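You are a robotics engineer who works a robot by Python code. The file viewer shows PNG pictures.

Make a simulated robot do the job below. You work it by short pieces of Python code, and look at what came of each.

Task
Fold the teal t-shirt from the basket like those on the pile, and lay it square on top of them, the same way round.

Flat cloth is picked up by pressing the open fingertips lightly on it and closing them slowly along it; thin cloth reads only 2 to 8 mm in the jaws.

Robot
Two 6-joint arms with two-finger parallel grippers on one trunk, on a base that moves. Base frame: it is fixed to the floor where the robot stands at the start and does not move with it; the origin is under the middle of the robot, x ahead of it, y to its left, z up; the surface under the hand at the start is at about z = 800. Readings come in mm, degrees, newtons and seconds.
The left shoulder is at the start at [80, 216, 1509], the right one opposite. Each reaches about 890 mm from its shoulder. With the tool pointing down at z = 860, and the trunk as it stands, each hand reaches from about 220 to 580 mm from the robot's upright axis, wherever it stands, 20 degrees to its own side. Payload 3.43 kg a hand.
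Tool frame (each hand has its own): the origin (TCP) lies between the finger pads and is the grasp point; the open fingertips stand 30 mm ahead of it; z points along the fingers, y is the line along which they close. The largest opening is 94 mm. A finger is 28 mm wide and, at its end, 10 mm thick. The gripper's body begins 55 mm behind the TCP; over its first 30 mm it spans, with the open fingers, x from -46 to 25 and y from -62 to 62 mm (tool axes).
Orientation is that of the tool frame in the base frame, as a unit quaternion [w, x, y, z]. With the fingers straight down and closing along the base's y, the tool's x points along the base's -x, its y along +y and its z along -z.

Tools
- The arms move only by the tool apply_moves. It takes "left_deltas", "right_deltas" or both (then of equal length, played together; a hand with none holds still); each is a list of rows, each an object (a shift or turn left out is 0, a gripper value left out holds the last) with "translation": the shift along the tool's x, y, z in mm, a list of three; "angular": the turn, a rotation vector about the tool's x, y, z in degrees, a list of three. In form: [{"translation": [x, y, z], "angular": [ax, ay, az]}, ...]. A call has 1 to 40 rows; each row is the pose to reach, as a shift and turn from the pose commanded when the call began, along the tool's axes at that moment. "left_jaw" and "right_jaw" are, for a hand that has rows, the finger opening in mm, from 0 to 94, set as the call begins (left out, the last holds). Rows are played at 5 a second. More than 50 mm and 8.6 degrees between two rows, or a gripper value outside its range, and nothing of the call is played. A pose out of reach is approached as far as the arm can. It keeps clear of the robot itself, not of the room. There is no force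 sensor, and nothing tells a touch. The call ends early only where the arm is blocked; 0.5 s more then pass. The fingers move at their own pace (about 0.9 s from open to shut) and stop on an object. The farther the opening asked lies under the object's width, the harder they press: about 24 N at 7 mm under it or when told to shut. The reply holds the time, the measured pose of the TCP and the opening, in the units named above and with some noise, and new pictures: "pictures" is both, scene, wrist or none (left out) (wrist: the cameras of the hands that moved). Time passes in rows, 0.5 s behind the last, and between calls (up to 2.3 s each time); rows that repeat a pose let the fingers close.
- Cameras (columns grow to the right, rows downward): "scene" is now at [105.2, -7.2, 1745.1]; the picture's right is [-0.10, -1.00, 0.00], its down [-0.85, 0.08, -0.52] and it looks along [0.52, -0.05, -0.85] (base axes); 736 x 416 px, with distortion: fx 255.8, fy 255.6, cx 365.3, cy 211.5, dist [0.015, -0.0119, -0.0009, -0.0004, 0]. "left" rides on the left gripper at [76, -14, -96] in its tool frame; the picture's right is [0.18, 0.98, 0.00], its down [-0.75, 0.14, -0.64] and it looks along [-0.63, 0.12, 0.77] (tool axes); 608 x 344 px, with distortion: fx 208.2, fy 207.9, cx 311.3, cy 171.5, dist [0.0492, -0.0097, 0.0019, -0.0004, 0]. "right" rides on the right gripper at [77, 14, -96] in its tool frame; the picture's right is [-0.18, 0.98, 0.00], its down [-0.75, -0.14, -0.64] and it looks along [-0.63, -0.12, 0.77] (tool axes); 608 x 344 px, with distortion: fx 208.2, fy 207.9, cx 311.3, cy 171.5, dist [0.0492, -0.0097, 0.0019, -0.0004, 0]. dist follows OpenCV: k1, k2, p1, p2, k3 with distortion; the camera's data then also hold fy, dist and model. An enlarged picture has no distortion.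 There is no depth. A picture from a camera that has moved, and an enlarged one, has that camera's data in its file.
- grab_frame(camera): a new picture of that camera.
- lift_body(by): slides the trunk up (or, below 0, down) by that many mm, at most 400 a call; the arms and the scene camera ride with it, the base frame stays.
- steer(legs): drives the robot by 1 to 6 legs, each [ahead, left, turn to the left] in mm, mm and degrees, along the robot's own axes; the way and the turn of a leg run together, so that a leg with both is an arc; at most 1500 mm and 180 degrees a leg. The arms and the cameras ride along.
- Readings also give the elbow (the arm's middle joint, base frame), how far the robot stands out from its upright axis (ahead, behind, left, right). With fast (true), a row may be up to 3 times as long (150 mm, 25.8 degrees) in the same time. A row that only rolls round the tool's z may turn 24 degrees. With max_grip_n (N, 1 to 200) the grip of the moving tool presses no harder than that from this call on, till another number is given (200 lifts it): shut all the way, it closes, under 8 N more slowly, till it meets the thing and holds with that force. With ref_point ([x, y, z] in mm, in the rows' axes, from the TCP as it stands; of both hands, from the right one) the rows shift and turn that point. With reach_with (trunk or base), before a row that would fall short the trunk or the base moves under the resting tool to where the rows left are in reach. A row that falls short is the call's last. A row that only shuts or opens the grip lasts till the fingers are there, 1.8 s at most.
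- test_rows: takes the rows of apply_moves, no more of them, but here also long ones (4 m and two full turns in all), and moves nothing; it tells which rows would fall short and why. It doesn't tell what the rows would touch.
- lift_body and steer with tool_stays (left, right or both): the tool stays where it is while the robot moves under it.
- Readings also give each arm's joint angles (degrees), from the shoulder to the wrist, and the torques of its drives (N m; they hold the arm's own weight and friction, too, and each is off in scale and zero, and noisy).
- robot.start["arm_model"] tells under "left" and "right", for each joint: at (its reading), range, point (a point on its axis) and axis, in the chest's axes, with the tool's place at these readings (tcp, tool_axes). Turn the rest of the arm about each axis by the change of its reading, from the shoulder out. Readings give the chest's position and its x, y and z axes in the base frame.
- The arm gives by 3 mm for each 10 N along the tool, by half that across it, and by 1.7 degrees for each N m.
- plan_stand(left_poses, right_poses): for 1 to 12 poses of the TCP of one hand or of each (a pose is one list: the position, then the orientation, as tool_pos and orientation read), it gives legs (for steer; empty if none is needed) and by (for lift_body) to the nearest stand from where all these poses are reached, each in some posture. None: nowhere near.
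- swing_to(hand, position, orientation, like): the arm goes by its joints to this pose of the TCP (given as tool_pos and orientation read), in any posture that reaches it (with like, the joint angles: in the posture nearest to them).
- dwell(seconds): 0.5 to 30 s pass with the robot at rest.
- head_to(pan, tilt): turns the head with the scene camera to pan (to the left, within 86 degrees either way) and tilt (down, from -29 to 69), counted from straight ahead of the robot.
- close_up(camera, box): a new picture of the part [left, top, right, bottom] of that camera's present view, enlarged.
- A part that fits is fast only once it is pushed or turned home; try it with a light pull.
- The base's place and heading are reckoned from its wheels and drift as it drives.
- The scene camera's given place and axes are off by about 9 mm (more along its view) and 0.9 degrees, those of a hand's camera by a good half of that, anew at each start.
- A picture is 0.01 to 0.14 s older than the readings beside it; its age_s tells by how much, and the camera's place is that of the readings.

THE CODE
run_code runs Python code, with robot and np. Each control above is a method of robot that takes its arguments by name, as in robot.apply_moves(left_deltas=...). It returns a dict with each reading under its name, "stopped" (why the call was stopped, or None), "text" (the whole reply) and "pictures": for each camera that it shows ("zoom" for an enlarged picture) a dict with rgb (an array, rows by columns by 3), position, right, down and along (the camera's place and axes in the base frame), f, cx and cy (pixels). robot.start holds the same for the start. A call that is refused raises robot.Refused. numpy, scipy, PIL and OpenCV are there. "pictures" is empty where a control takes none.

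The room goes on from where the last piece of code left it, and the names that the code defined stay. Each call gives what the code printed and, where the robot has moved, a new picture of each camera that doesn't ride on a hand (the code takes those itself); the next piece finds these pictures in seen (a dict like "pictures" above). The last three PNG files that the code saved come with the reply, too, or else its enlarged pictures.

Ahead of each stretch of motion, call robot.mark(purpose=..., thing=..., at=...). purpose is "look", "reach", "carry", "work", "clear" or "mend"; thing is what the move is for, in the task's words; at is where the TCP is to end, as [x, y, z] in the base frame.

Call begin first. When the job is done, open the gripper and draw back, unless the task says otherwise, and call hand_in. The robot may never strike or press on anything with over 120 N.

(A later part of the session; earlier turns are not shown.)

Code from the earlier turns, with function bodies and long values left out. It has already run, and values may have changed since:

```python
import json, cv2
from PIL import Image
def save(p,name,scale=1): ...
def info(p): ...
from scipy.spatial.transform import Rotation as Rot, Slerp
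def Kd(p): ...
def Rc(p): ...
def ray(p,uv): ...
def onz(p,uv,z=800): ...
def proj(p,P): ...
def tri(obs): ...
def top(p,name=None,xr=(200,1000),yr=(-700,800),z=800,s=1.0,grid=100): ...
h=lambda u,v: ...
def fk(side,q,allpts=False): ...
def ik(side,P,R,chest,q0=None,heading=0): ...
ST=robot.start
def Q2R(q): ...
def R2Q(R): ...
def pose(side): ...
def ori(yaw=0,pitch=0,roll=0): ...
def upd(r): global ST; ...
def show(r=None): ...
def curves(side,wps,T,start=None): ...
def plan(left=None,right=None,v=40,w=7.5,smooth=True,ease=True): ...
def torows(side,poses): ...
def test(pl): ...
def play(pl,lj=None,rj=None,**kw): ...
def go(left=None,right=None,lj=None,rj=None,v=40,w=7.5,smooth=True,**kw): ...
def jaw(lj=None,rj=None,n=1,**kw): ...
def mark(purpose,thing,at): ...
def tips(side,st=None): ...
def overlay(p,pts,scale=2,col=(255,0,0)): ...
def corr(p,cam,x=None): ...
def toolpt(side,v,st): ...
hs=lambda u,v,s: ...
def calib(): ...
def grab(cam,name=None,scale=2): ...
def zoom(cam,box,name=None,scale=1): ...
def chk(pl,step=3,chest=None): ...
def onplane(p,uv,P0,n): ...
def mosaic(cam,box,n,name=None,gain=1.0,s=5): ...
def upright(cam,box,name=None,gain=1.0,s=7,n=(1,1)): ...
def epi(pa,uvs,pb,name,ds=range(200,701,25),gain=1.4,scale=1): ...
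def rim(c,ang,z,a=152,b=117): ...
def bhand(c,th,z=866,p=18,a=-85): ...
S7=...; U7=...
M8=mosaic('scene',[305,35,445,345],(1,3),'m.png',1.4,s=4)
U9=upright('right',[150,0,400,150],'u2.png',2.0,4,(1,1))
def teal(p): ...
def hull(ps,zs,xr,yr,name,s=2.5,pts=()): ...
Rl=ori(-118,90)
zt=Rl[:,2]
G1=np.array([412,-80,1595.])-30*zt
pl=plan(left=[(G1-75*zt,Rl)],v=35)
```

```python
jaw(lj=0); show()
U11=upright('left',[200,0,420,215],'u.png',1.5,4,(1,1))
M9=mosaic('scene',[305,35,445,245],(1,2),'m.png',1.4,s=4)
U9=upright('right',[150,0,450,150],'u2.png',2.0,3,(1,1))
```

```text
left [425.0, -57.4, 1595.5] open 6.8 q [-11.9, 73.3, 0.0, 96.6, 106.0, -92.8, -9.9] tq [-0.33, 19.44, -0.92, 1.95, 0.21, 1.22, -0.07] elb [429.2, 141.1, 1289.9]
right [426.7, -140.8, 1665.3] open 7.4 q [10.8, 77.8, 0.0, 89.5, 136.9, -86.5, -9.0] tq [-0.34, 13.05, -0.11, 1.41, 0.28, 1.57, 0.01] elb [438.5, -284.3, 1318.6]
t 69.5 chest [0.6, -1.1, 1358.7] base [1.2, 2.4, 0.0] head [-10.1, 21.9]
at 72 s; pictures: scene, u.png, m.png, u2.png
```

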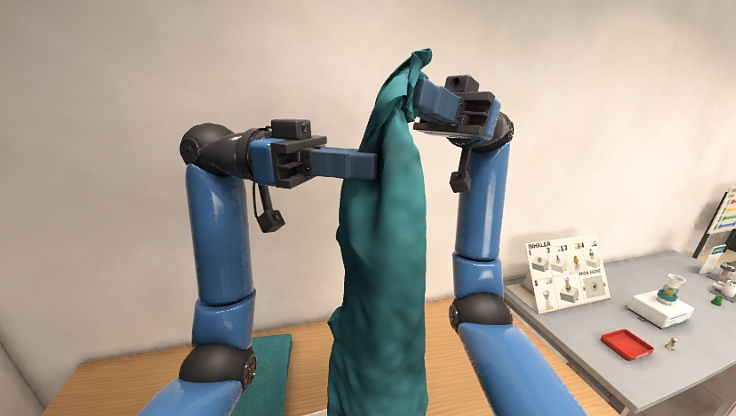

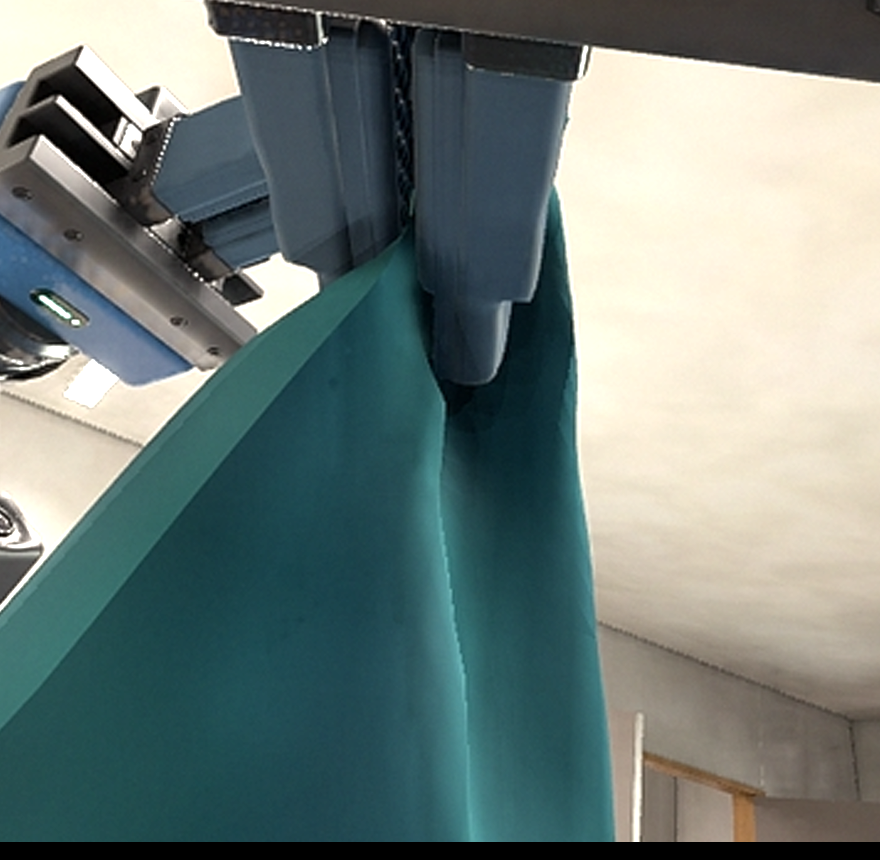

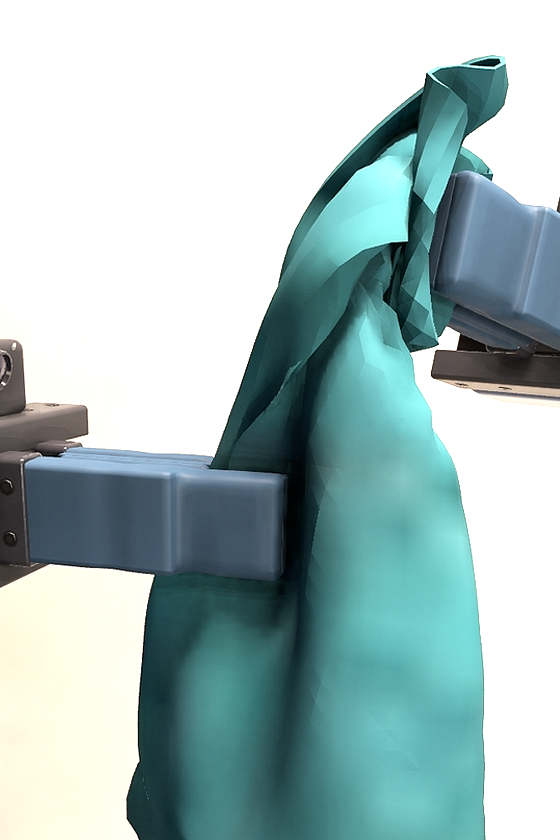

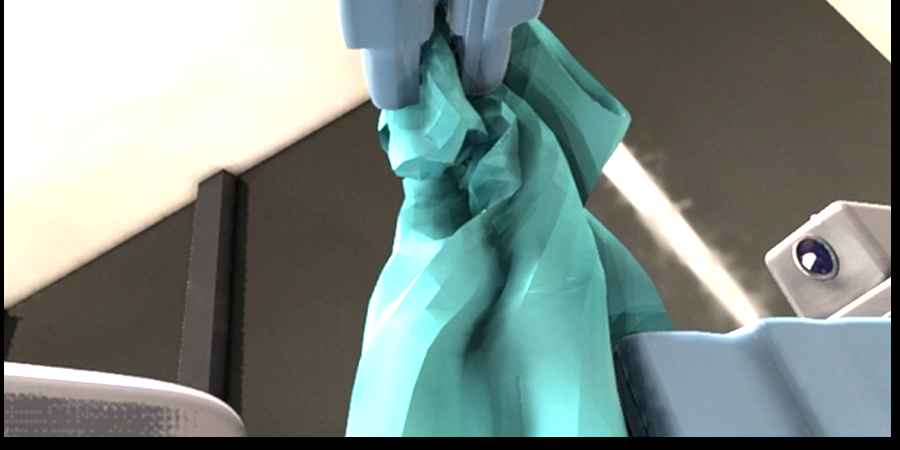

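```python
Pr,Rr=pose('right')
LH=((600,-10,1570),ori(-25,75,90))
pl=plan(left=[((440,-40,1600),ori(-112,90,5)),((530,-10,1595),ori(-70,85,45)),LH],
        right=[(Pr-70*Rr[:,2]+[0,0,-5],ori(115,100)),((520,-330,1470),ori(85,90)),((520,-330,1230),ori(68,80))],v=45,w=8)
chk(pl,4); r=test(pl)
```

```text
left 0 [ 429.  -52. 1597.] [-10.7  73.3   0.   96.9 105.6 -92.6  -8.1] 0.0 [ 432.  148. 1290.]
left 4 [ 474.  -23. 1599.] [ -4.7  71.5   0.  104.3  91.1 -88.4  16.4] 0.0 [ 435.  186. 1279.]
left 8 [ 523.  -10. 1596.] [ -4.3  73.2   0.  108.4  69.3 -93.9  43.2] 0.0 [ 437.  188. 1289.]
left 12 [ 560.  -10. 1589.] [-10.   72.5   0.  113.4  42.8 -98.9  66.7] 0.0 [ 432.  152. 1285.]
left 16 [ 591.  -10. 1576.] [ -19.1   74.     0.   112.4   13.2 -107.2   84.5] 0.0 [ 419.   97. 1295.]
left 18 [ 600.  -10. 1570.] [ -22.5   75.4    0.   109.7    2.6 -110.2   90.2] 0.0 [ 413.   77. 1303.]
right 0 [ 439. -158. 1660.] [ 13.5  78.    0.   87.2 136.7 -88.6 -10.3] 0.0 [ 432. -301. 1320.]
right 4 [ 497. -268. 1588.] [  28.2   73.9    0.    80.8  131.  -100.6  -18.2] 0.0 [ 396. -386. 1294.]
right 8 [ 519. -328. 1487.] [  36.3   63.4    0.    85.8  120.5 -105.8  -25.9] 0.0 [ 355. -418. 1230.]
right 12 [ 520. -330. 1384.] [  38.2   49.9    0.    96.4  110.7 -107.7  -31. ] 0.0 [ 317. -403. 1154.]
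right 16 [ 520. -330. 1273.] [  39.3   36.3    0.   102.3   99.8 -109.5  -40.9] 0.0 [ 270. -371. 1089.]
right 18 [ 520. -330. 1230.] [  39.5   31.4    0.   103.3   95.2 -109.5  -46. ] 0.0 [ 250. -357. 1069.]
19 rows: every row is in reach
at 75 s; pictures: scene
```

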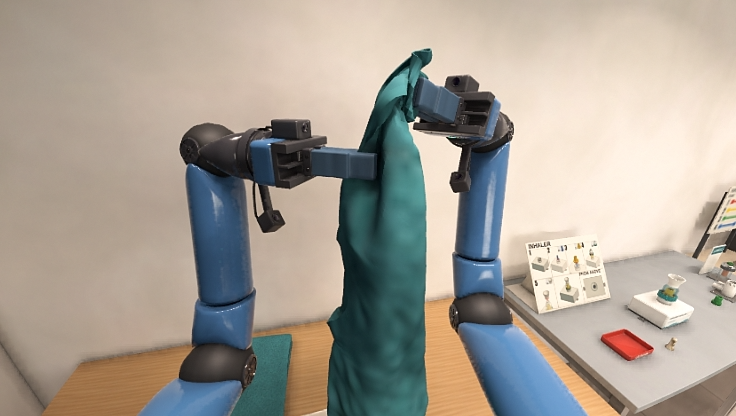

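```python
def BF():
    x,y,hd=ST['robot x, y, heading']; return np.array([x,y,0.]),Rot.from_euler('z',hd,degrees=True).as_matrix(),hd
plrel={s:[(P-np.array(ST['chest position']),R) for P,R in ps] for s,ps in pl.items()}
mark('carry','teal t-shirt',(620,-470,1720))
upd(robot.lift_body(by=150))
r=upd(robot.steer(legs=[[0,-500,4]])); show(); print(r['text'][:300])
o,Rh,hd=BF(); c=np.array(ST['chest position'])
jaw(rj=70)
pl={s:[(c+Rh@P,Rh@R) for P,R in ps] for s,ps in plrel.items()}
r=test(pl)
if 'every row' in r['text']:
    mark('reach','teal t-shirt',(620,-560,1330))
    play(pl,rj=94); upd(robot.head_to(pan=0,tilt=32)); show()
    U12=upright('right',[160,0,460,215],'u.png',1.4,4,(1,1)); S8=grab('scene','s.png')
```

```text
left [445.3, -524.0, 1745.1] open 7.0 q [-11.9, 73.4, 0.0, 96.4, 106.1, -92.9, -9.8] tq [-0.09, 19.43, -0.84, 1.86, 0.29, 1.19, -0.1] elb [437.2, -323.7, 1438.5]
right [452.0, -607.1, 1813.9] open 7.4 q [10.9, 77.8, 0.0, 89.4, 137.0, -86.5, -9.0] tq [-0.55, 13.37, -0.18, 1.25, 0.22, 1.55, -0.02] elb [470.9, -745.7, 1465.6]
t 81.2 chest [17.7, -493.7, 1508.5] base [19.0, -490.7, 3.9] head [-10.1, 21.9]
time_s: 81.2
left_tool_pos: [445.3, -524.0, 1745.1]
left_orientation: [0.383, 0.595, 0.384, -0.594]
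left_opening: 7.0
left_joint angles: [-11.9, 73.4, 0.0, 96.4, 106.1, -92.9, -9.8]
left_joint torques: [-0.09, 19.43, -0.84, 1.86, 0.29, 1.19, -0.1]
left_elbow: [437.2, -323.7, 1438.5]
right_tool_pos: 
19 rows: every row is in reach
left [617.6, -463.7, 1719.4] open 7.0 q [-22.6, 75.4, 0.0, 109.7, 2.4, -109.9, 90.1] tq [-0.27, 20.02, -0.91, 2.07, 0.06, 1.43, -0.03] elb [424.5, -390.0, 1451.7]
right [559.3, -785.6, 1378.5] open 93.4 q [39.3, 31.4, 0.0, 103.0, 95.2, -109.5, -46.4] tq [-0.31, 10.11, 0.04, 4.91, 0.79, 0.83, 0.01] elb [291.3, -826.5, 1217.2]
t 89.3 chest [17.9, -493.2, 1508.0] base [19.0, -490.5, 3.9] head [0.1, 32.1]
at 90 s; pictures: scene, u.png, s.png
```

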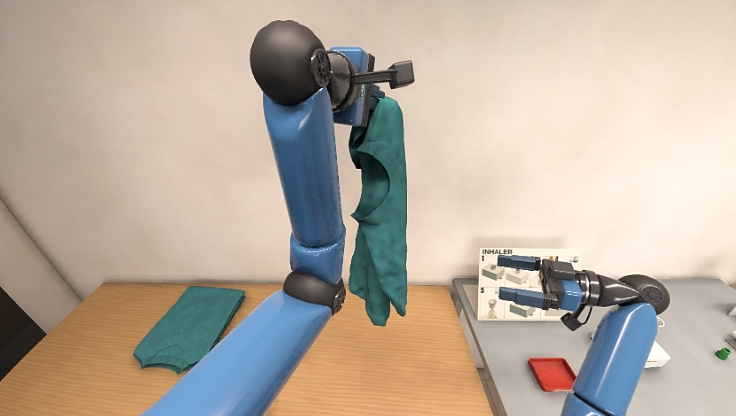

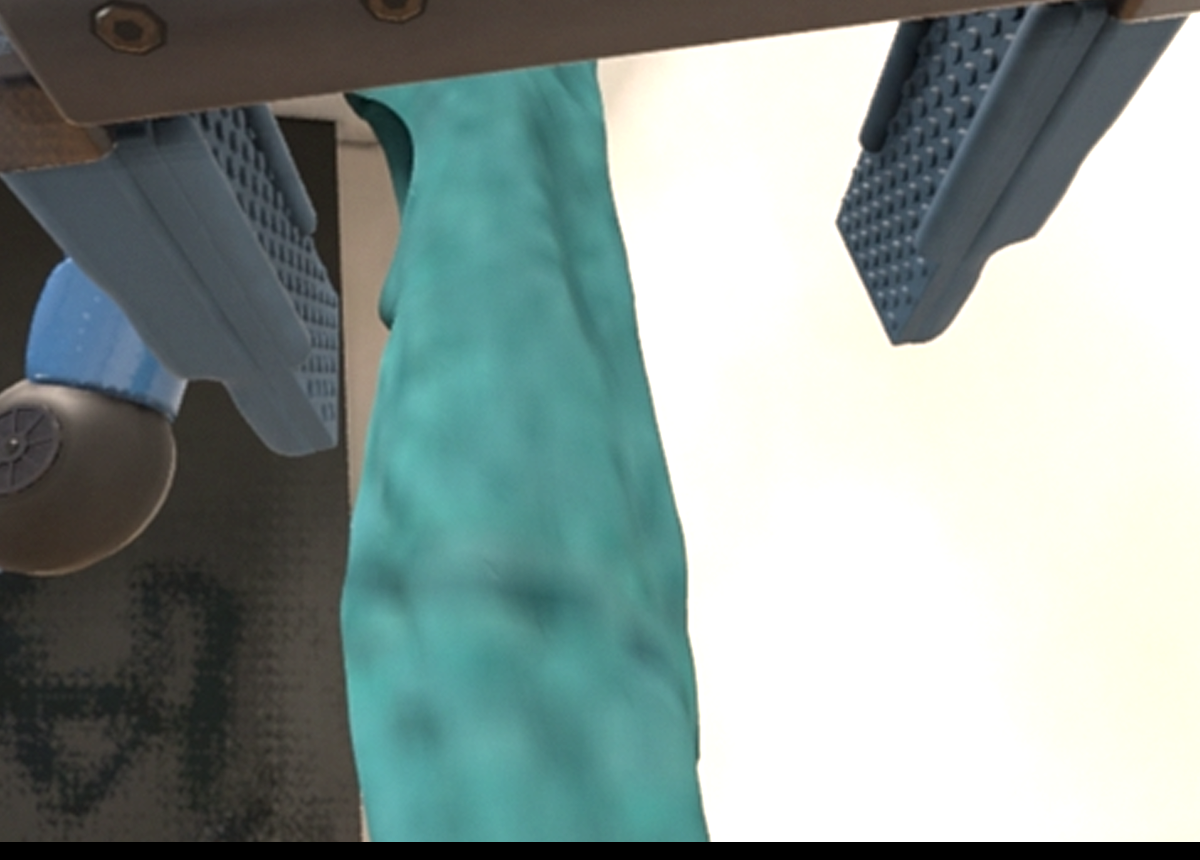

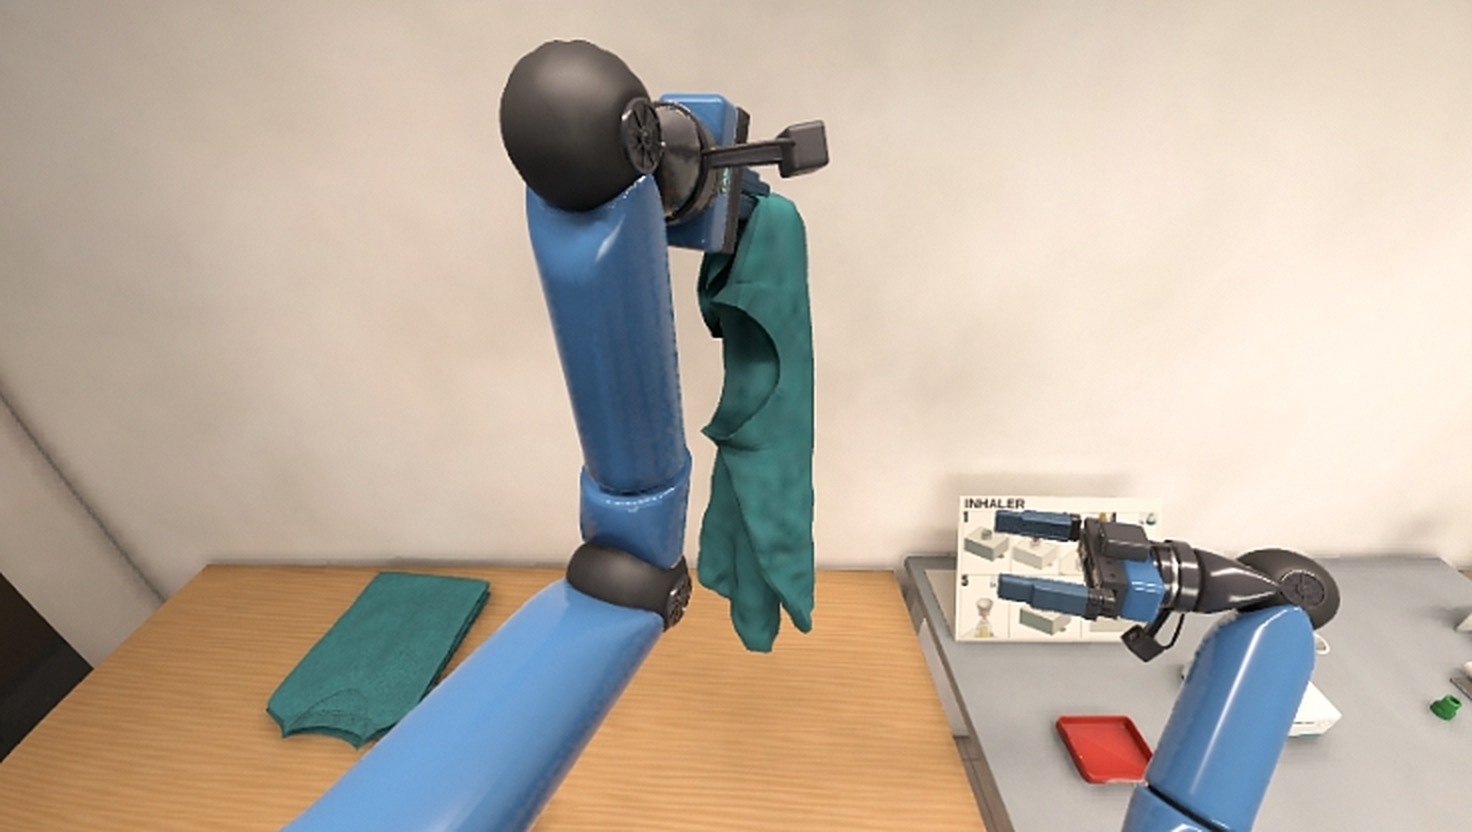

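```python
M10=mosaic('scene',[325,90,435,335],(1,3),'m.png',1.5,s=5.5)
U13=upright('right',[225,0,400,215],'u.png',1.3,5,(1,1))
U14=upright('left',[100,0,500,215],'u2.png',1.6,2.5,(1,1))
```

```text
at 90 s; pictures: m.png, u.png, u2.png
```

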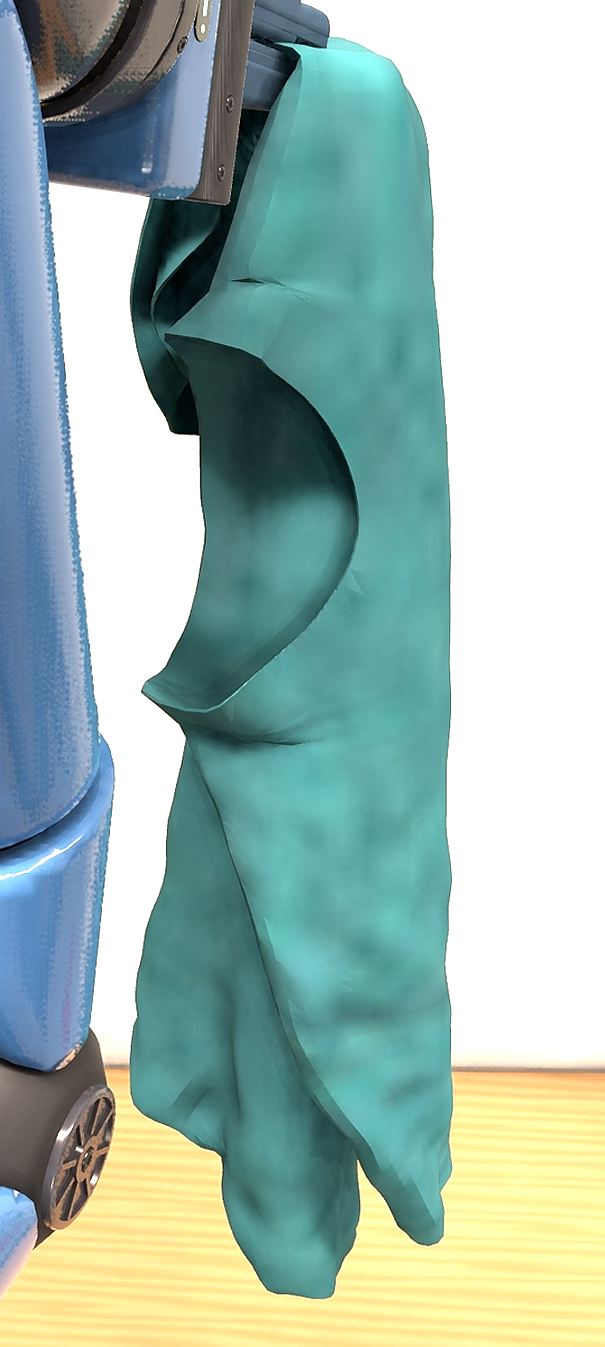

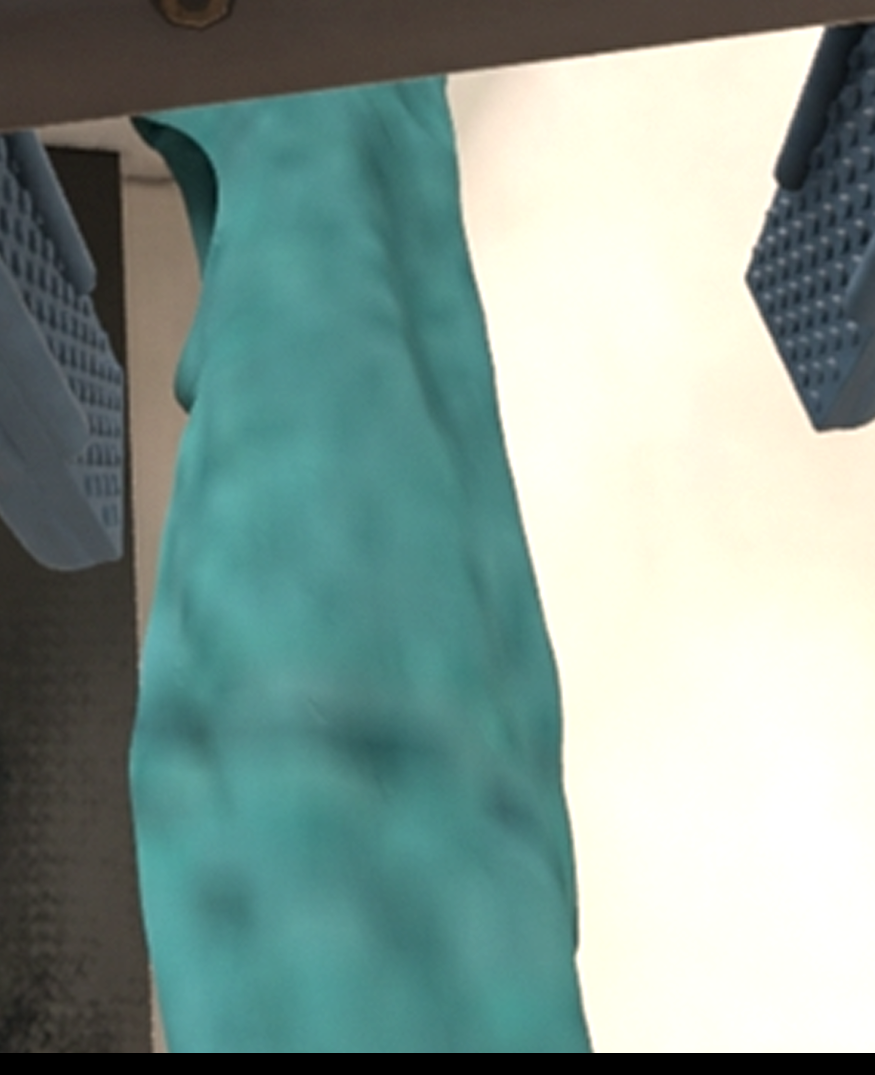

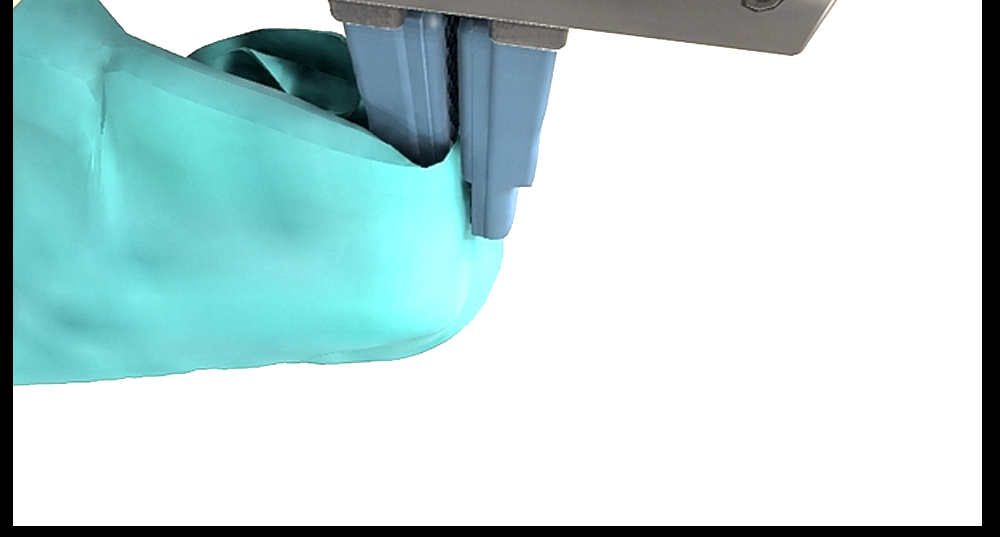

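```python
def curve3d(pa,uvs,pb,poly,ds=np.arange(150,1000,0.5)):
    poly=np.array(poly,float); t=np.linspace(0,len(poly)-1,2000); C=np.c_[np.interp(t,range(len(poly)),poly[:,0]),np.interp(t,range(len(poly)),poly[:,1])]
    from scipy.spatial import cKDTree
    T=cKDTree(C); out=[]
    for uv in uvs:
        P=pa['position']+np.outer(ds,ray(pa,uv)[0]); d,_=T.query(proj(pb,P)); i=d.argmin(); out.append(P[i]); print(uv,P[i].round(),round(d[i],1))
    return np.array(out)
sil=[(192,410),(175,480),(160,600),(143,670),(133,760),(140,870),(155,960),(168,1050)]
E=curve3d(M10,[(195,760),(225,850),(245,915),(262,970),(285,1035),(305,1080),(340,1130)],U13,sil)
print('upper tip',tri([(M10,(165,336)),(U13,(133,120))]))
print('scoop',tri([(M10,(358,510)),(U13,(217,190))]))
epi(M10,[(143,688),(188,738),(262,970)],U13,'u.png',ds=range(400,701,10),gain=1)
hull([M10,U13],[1480,1440,1400,1360,1330,1300],(520,720),(-590,-390),'t1.png',s=2.2)
```

```text
(195, 760) [ 576. -451. 1476.] 0.5
(225, 850) [ 567. -463. 1441.] 0.6
(245, 915) [ 561. -472. 1413.] 0.5
(262, 970) [ 555. -480. 1391.] 0.0
(285, 1035) [ 549. -490. 1362.] 0.4
(305, 1080) [ 547. -499. 1338.] 0.2
(340, 1130) [ 549. -515. 1307.] 0.1
upper tip (array([ 560.18838028, -444.04323052, 1648.28031151]), [2.6, 2.6])
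scoop (array([ 589.23155031, -504.50970994, 1574.26781649]), [2.7, 2.7])
0 (143, 688) [(400, (478, -444, 1571)), (500, (561, -433, 1516)), (600, (644, -422, 1462)), (700, (728, -412, 1408))]
1 (188, 738) [(400, (471, -457, 1559)), (500, (553, -450, 1502)), (600, (635, -442, 1444)), (700, (716, -435, 1387))]
2 (262, 970) [(400, (432, -481, 1509)), (500, (503, -480, 1440)), (600, (575, -479, 1370)), (700, (647, -478, 1300))]
at 90 s; pictures: u.png, t1.png
```

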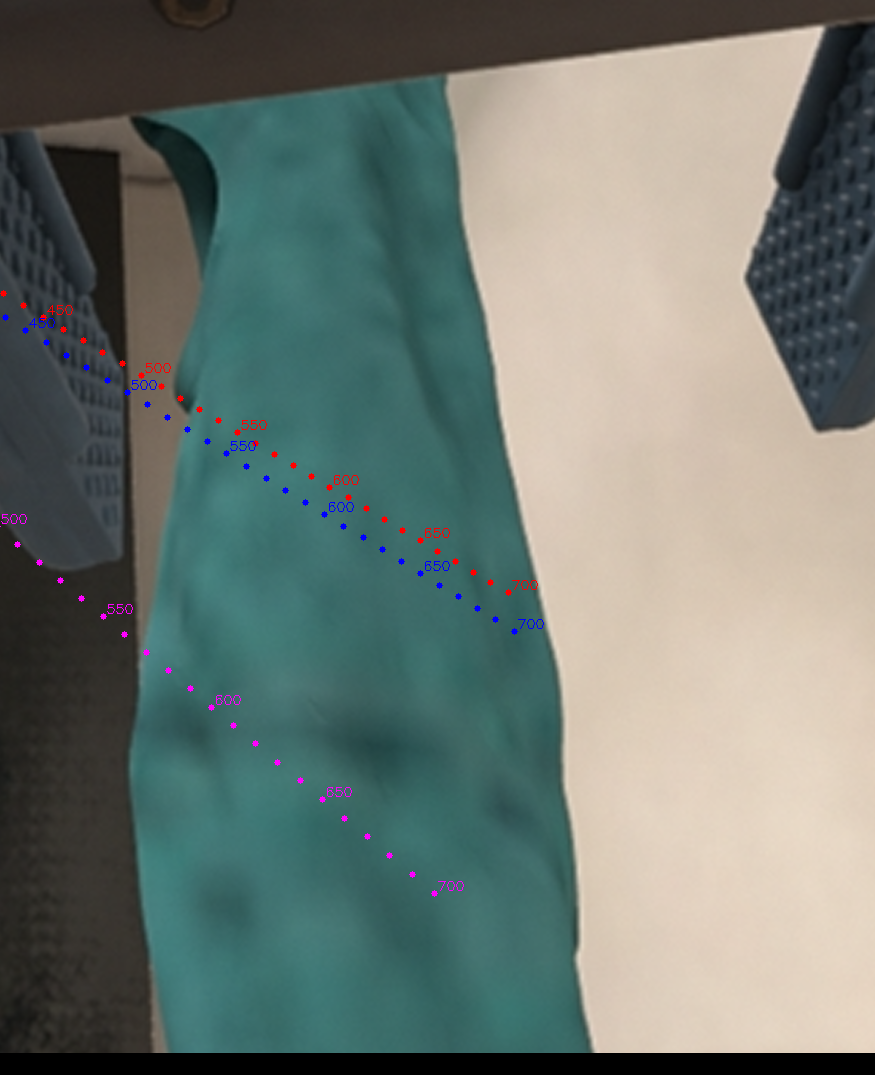

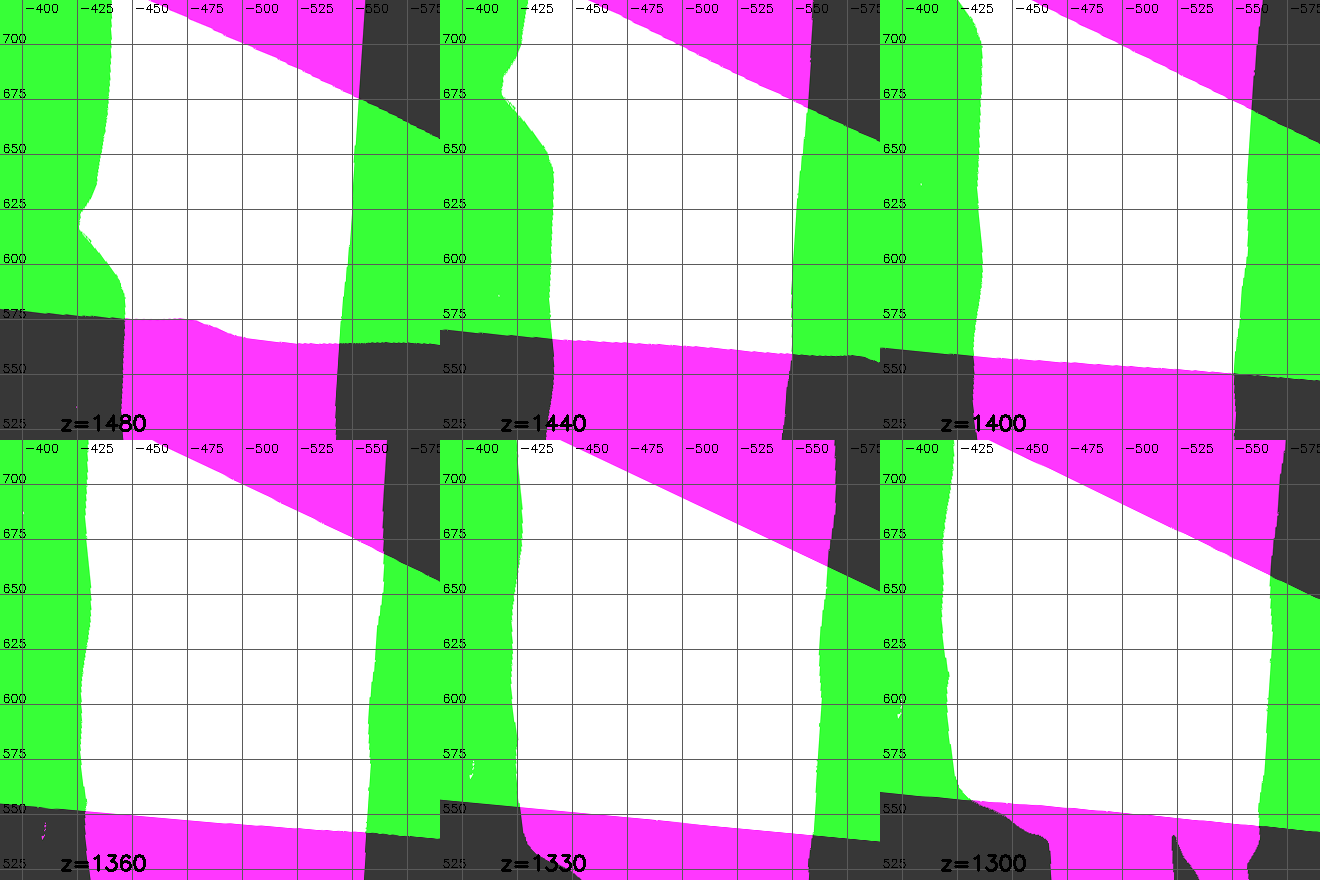

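```python
c=np.array(ST['chest position']); hd=ST['robot x, y, heading'][2]
for P,R in [((700,-430,1560),ori(-11,45,90)),((720,-430,1520),ori(-11,45,90)),((740,-420,1480),ori(-10,40,90)),((720,-420,1500),ori(-10,45,90))]:
    print(P,ik('left',P,R,c,ST['left_joint angles'],hd))
for P,R in [((560,-600,1170),ori(40,88)),((670,-490,1170),ori(35,88))]:
    print(P,ik('right',P,R,c,ST['right_joint angles'],hd))
```

```text
(700, -430, 1560) (array([ -19.2,   69.4,    0. ,   91.1,   -3.4, -115. ,   91.6]), 3.0, array([ 423., -365., 1416.]))
(720, -430, 1520) (array([ -18.6,   65.6,    0. ,   89.7,   -2.8, -110.3,   91.6]), 0.0, array([ 417., -360., 1392.]))
(740, -420, 1480) (array([ -17.2,   64.6,    0. ,   83.6,   -2.2, -108.3,   91.8]), 0.0, array([ 417., -351., 1387.]))
(720, -420, 1500) (array([ -17.8,   62.6,    0. ,   91.8,   -2.9, -109.4,   91.8]), 0.0, array([ 412., -354., 1375.]))
(560, -600, 1170) (array([  9.6,  -9.9,   0. , 112.3,  75.5, -47.6, -71.1]), 0.0, array([  87., -700., 1145.]))
(670, -490, 1170) (array([ -9.8,   7.3,   0. ,  93.6,  59.9, -24.8, -58.2]), 0.0, array([ 192., -683., 1153.]))
at 90 s; pictures: none, as the robot has not moved
```

```python
pl=plan(left=[((705,-425,1545),ori(-9,46,90))],right=[((545,-620,1215),ori(42,86))],v=32,w=6); r=test(pl)
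if 'every row' in r['text']:
    play(pl); show()
    M11=mosaic('scene',[295,140,435,375],(1,3),'m.png',1.5,s=5)
    U15=upright('right',[200,0,420,215],'u.png',1.3,4.5,(1,1))
```

```text
9 rows: every row is in reach
left [703.5, -422.7, 1544.1] open 7.0 q [-18.8, 67.2, 0.0, 92.7, -4.7, -114.2, 92.4] tq [-0.22, 21.71, -0.77, 4.45, 0.1, 0.97, -0.04] elb [417.8, -361.1, 1400.8]
right [544.2, -616.7, 1214.9] open 93.4 q [14.2, -9.6, 0.0, 121.6, 69.8, -57.3, -60.4] tq [0.47, 3.79, -0.15, 7.63, 0.89, 0.49, 0.06] elb [86.0, -701.1, 1146.0]
t 92.3 chest [18.0, -493.1, 1508.0] base [18.9, -490.5, 3.9] head [0.1, 32.1]
at 95 s; pictures: scene, m.png, u.png
```

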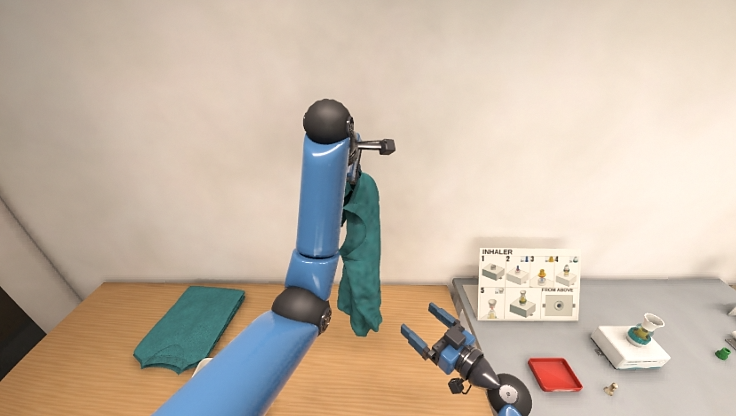

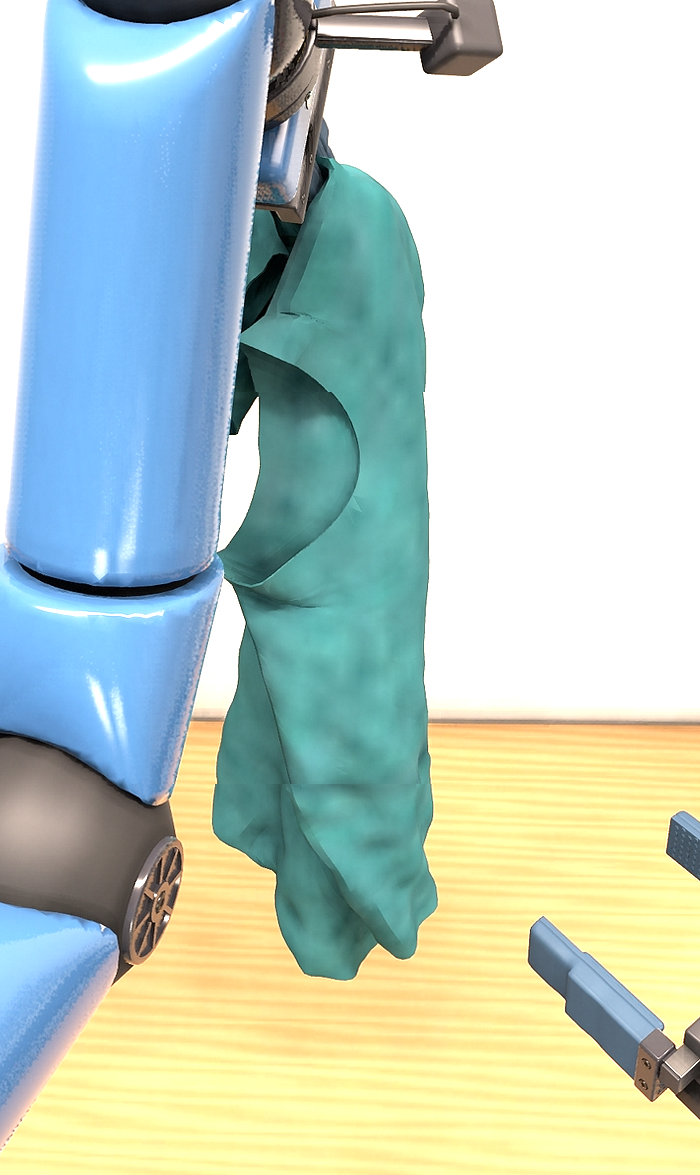

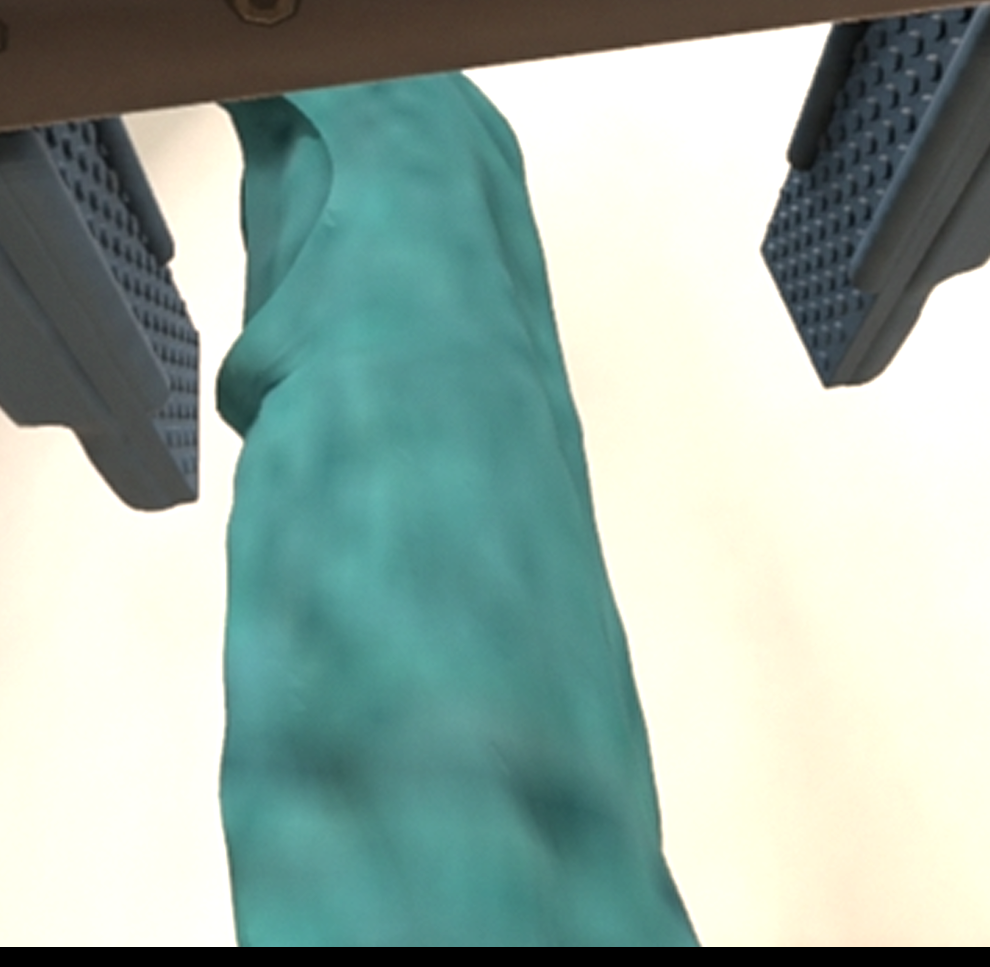

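```python
M11=mosaic('scene',[325,205,405,345],(1,2),'m.png',1.5,s=7)
U15=upright('right',[200,0,420,215],None,1.3,4.5,(1,1))
def reuv(pa,uv,pb): return proj(pb,pa['position']+ray(pa,uv)*1000)
old=dict(M11); old.update(f=255.8*5,fy=255.8*5,cx=(365.3-295)*5,cy=(211.5-140)*5)
uv=reuv(old,[(246,625),(262,690),(278,745),(289,785),(300,820),(320,855),(345,895)],M11)
sil=[(244,440),(230,520),(226,650),(221,790),(232,880),(240,945)]
E=curve3d(M11,uv.round(),U15,sil)
print(tri([(old,(222,570)),(U15,(218,405))]), tri([(old,(359,460)),(U15,(333,170))]), tri([(old,(240,341)),(U15,(218,100))]))
hull([M11,U15],[1260,1230,1200,1170],(600,820),(-560,-340),'t1.png',s=2.2)
```

```text
[134. 420.] [ 665. -398. 1283.] 0.1
[157. 511.] [ 653. -408. 1246.] 0.2
[179. 588.] [ 643. -418. 1212.] 0.1
[195. 644.] [ 636. -425. 1187.] 0.1
[210. 693.] [ 634. -431. 1159.] 0.1
[238. 742.] [ 621. -444. 1146.] 21.3
[273. 798.] [ 598. -460. 1144.] 76.5
(array([ 667.89452457, -385.12391301, 1318.59224188]), [1.0, 1.0]) (array([ 673.81416633, -457.96964547, 1393.56830784]), [1.2, 1.2]) (array([ 661.33380196, -400.21280062, 1469.24197669]), [1.7, 1.7])
at 96 s; pictures: m.png, t1.png
```

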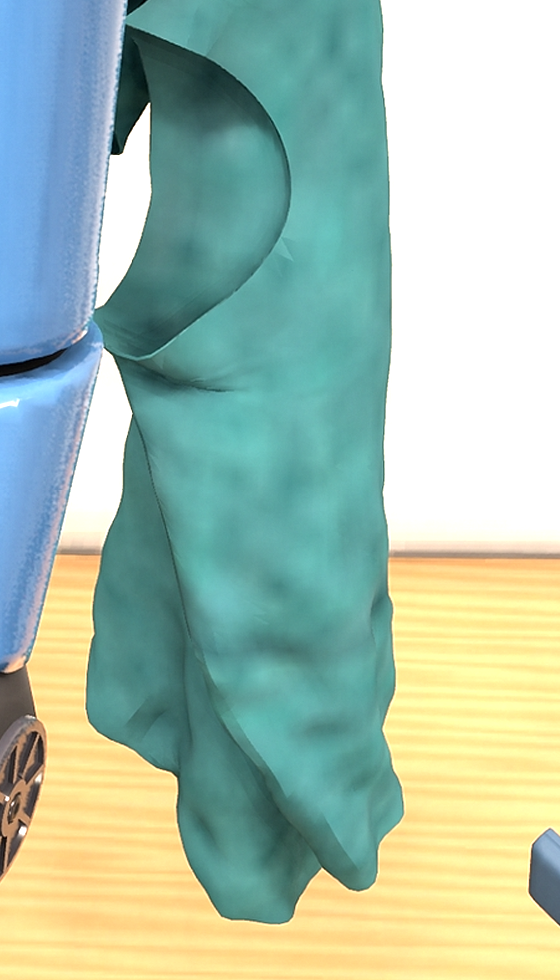

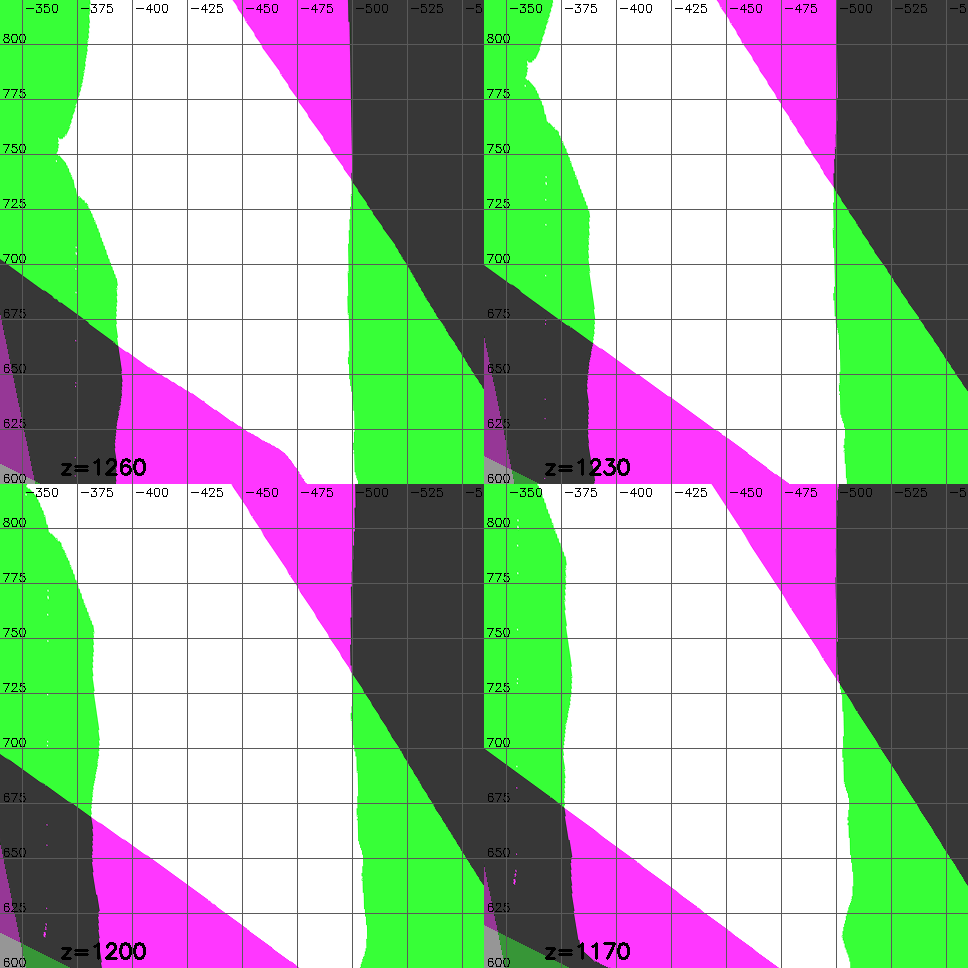

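```python
Rr=ori(-35,88); zt=Rr[:,2]; G2=np.array([642,-421,1198.])+10*zt
pl=plan(right=[((545,-480,1200),ori(0,87)),(G2-95*zt,Rr)],v=40,w=8); chk(pl,4); r=test(pl); print(robot.test_rows(right_deltas=torows('right',[(G2-95*zt,Rr),(G2,Rr)]))['text'])
if 'every row' in r['text']:
    play(pl); show()
    M12=mosaic('scene',[315,205,405,365],(1,2),'m.png',1.5,s=6)
    U16=upright('right',[200,0,420,215],'u.png',1.3,4.5,(1,1))
```

```text
right 0 [ 544. -604. 1213.] [  9.7 -11.7   0.  122.9  65.  -49.7 -57.6] 0.0 [  75. -699. 1146.]
right 4 [ 545. -503. 1201.] [-33.2  -9.7   0.  118.5 -56.3 -36.6  52.1] 0.0 [  92. -718. 1145.]
right 8 [ 560. -407. 1200.] [-51.6  16.8   0.   86.4 -85.1 -79.8  76.1] 0.0 [ 192. -587. 1172.]
right 10 [ 572. -372. 1201.] [-53.   30.4   0.   65.1 -88.2 -92.1  84.5] 0.0 [ 230. -523. 1214.]
11 rows: every row is in reach
every row is in reach
left [703.8, -422.2, 1544.0] open 7.0 q [-18.9, 67.2, 0.0, 92.7, -4.7, -114.2, 92.4] tq [-0.42, 21.85, -1.01, 4.68, 0.07, 1.07, -0.07] elb [419.8, -363.2, 1402.9]
right [573.2, -372.1, 1200.0] open 93.4 q [-53.0, 30.5, 0.0, 64.9, -88.4, -92.0, 85.0] tq [-0.55, 11.41, 0.12, 6.71, -1.17, 0.07, -0.01] elb [229.7, -520.7, 1212.9]
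t 99.4 chest [18.6, -491.9, 1509.0] base [18.9, -490.5, 3.9] head [0.1, 32.1]
at 100 s; pictures: scene, m.png, u.png
```

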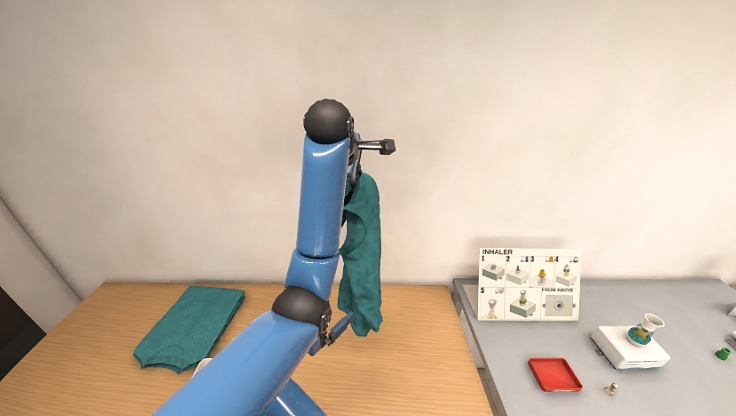

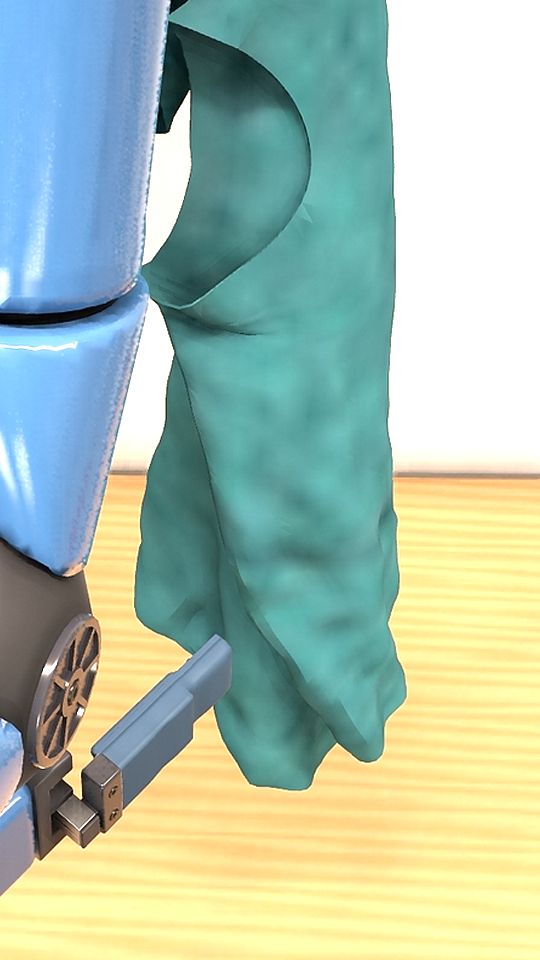

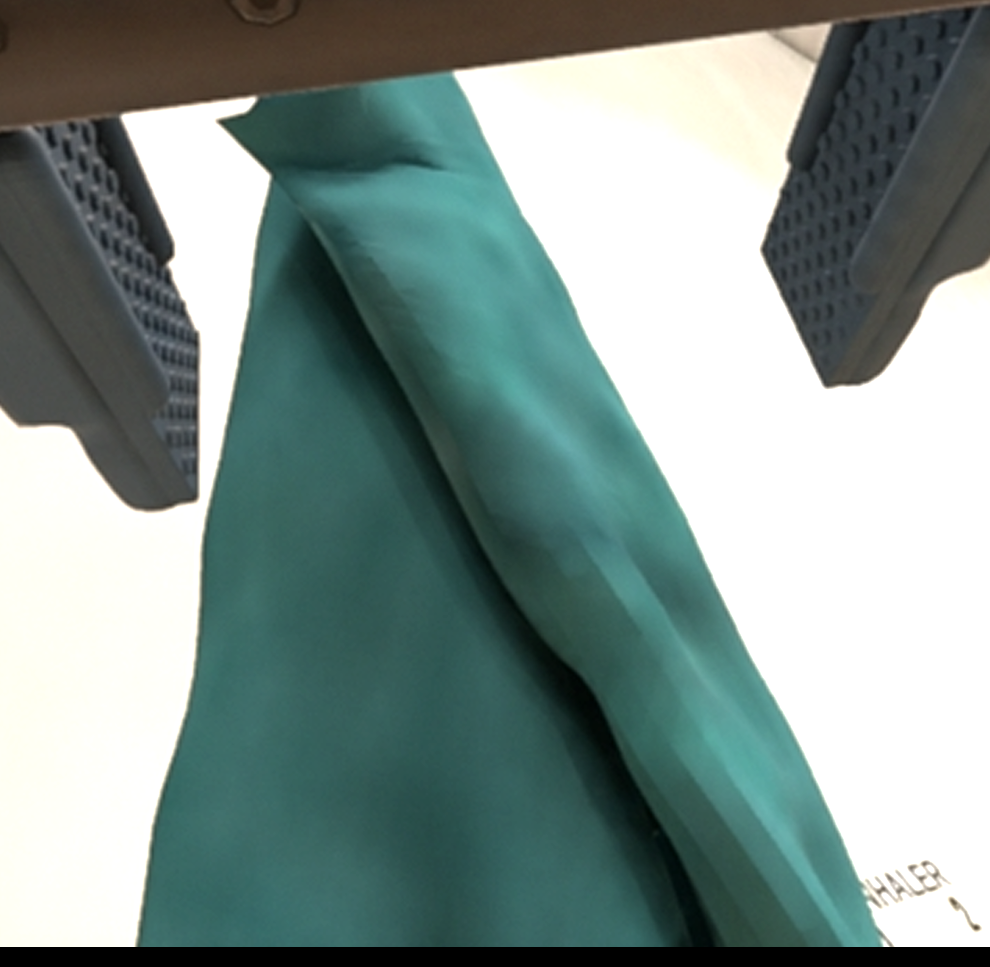

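```python
edge=[(272,178),(315,225),(355,305),(420,415),(470,525),(520,605),(590,690),(630,770),(680,860)]
E=curve3d(M12,[(172,345),(190,400),(205,455),(216,505),(224,540),(238,580),(255,620)],U16,edge)
E2=curve3d(U16,edge[:6],U15,sil)
print(tri([(U16,(218,122)),(U15,(218,405))]))
print(proj(U16,[G2-10*zt,G2+20*zt]))
hull([M12,U16,U15],[1230,1200,1180,1160],(580,800),(-540,-320),'t1.png',s=2.2)
```

```text
(172, 345) [ 671. -396. 1286.] 0.4
(190, 400) [ 665. -404. 1257.] 0.4
(205, 455) [ 659. -412. 1228.] 0.1
(216, 505) [ 653. -417. 1200.] 0.4
(224, 540) [ 648. -421. 1181.] 0.9
(238, 580) [ 641. -429. 1161.] 0.2
(255, 620) [ 638. -437. 1135.] 0.3
(272, 178) [ 674. -389. 1297.] 0.3
(315, 225) [ 665. -396. 1276.] 0.1
(355, 305) [ 658. -401. 1249.] 0.4
(420, 415) [ 650. -408. 1218.] 0.2
(470, 525) [ 645. -412. 1193.] 0.6
(520, 605) [ 642. -418. 1176.] 0.3
(array([ 676.2921748 , -376.47852222, 1320.07617675]), [4.1, 4.1])
[[509.47107248 494.19769554]
 [507.71621284 547.42144791]]
at 100 s; pictures: t1.png
```

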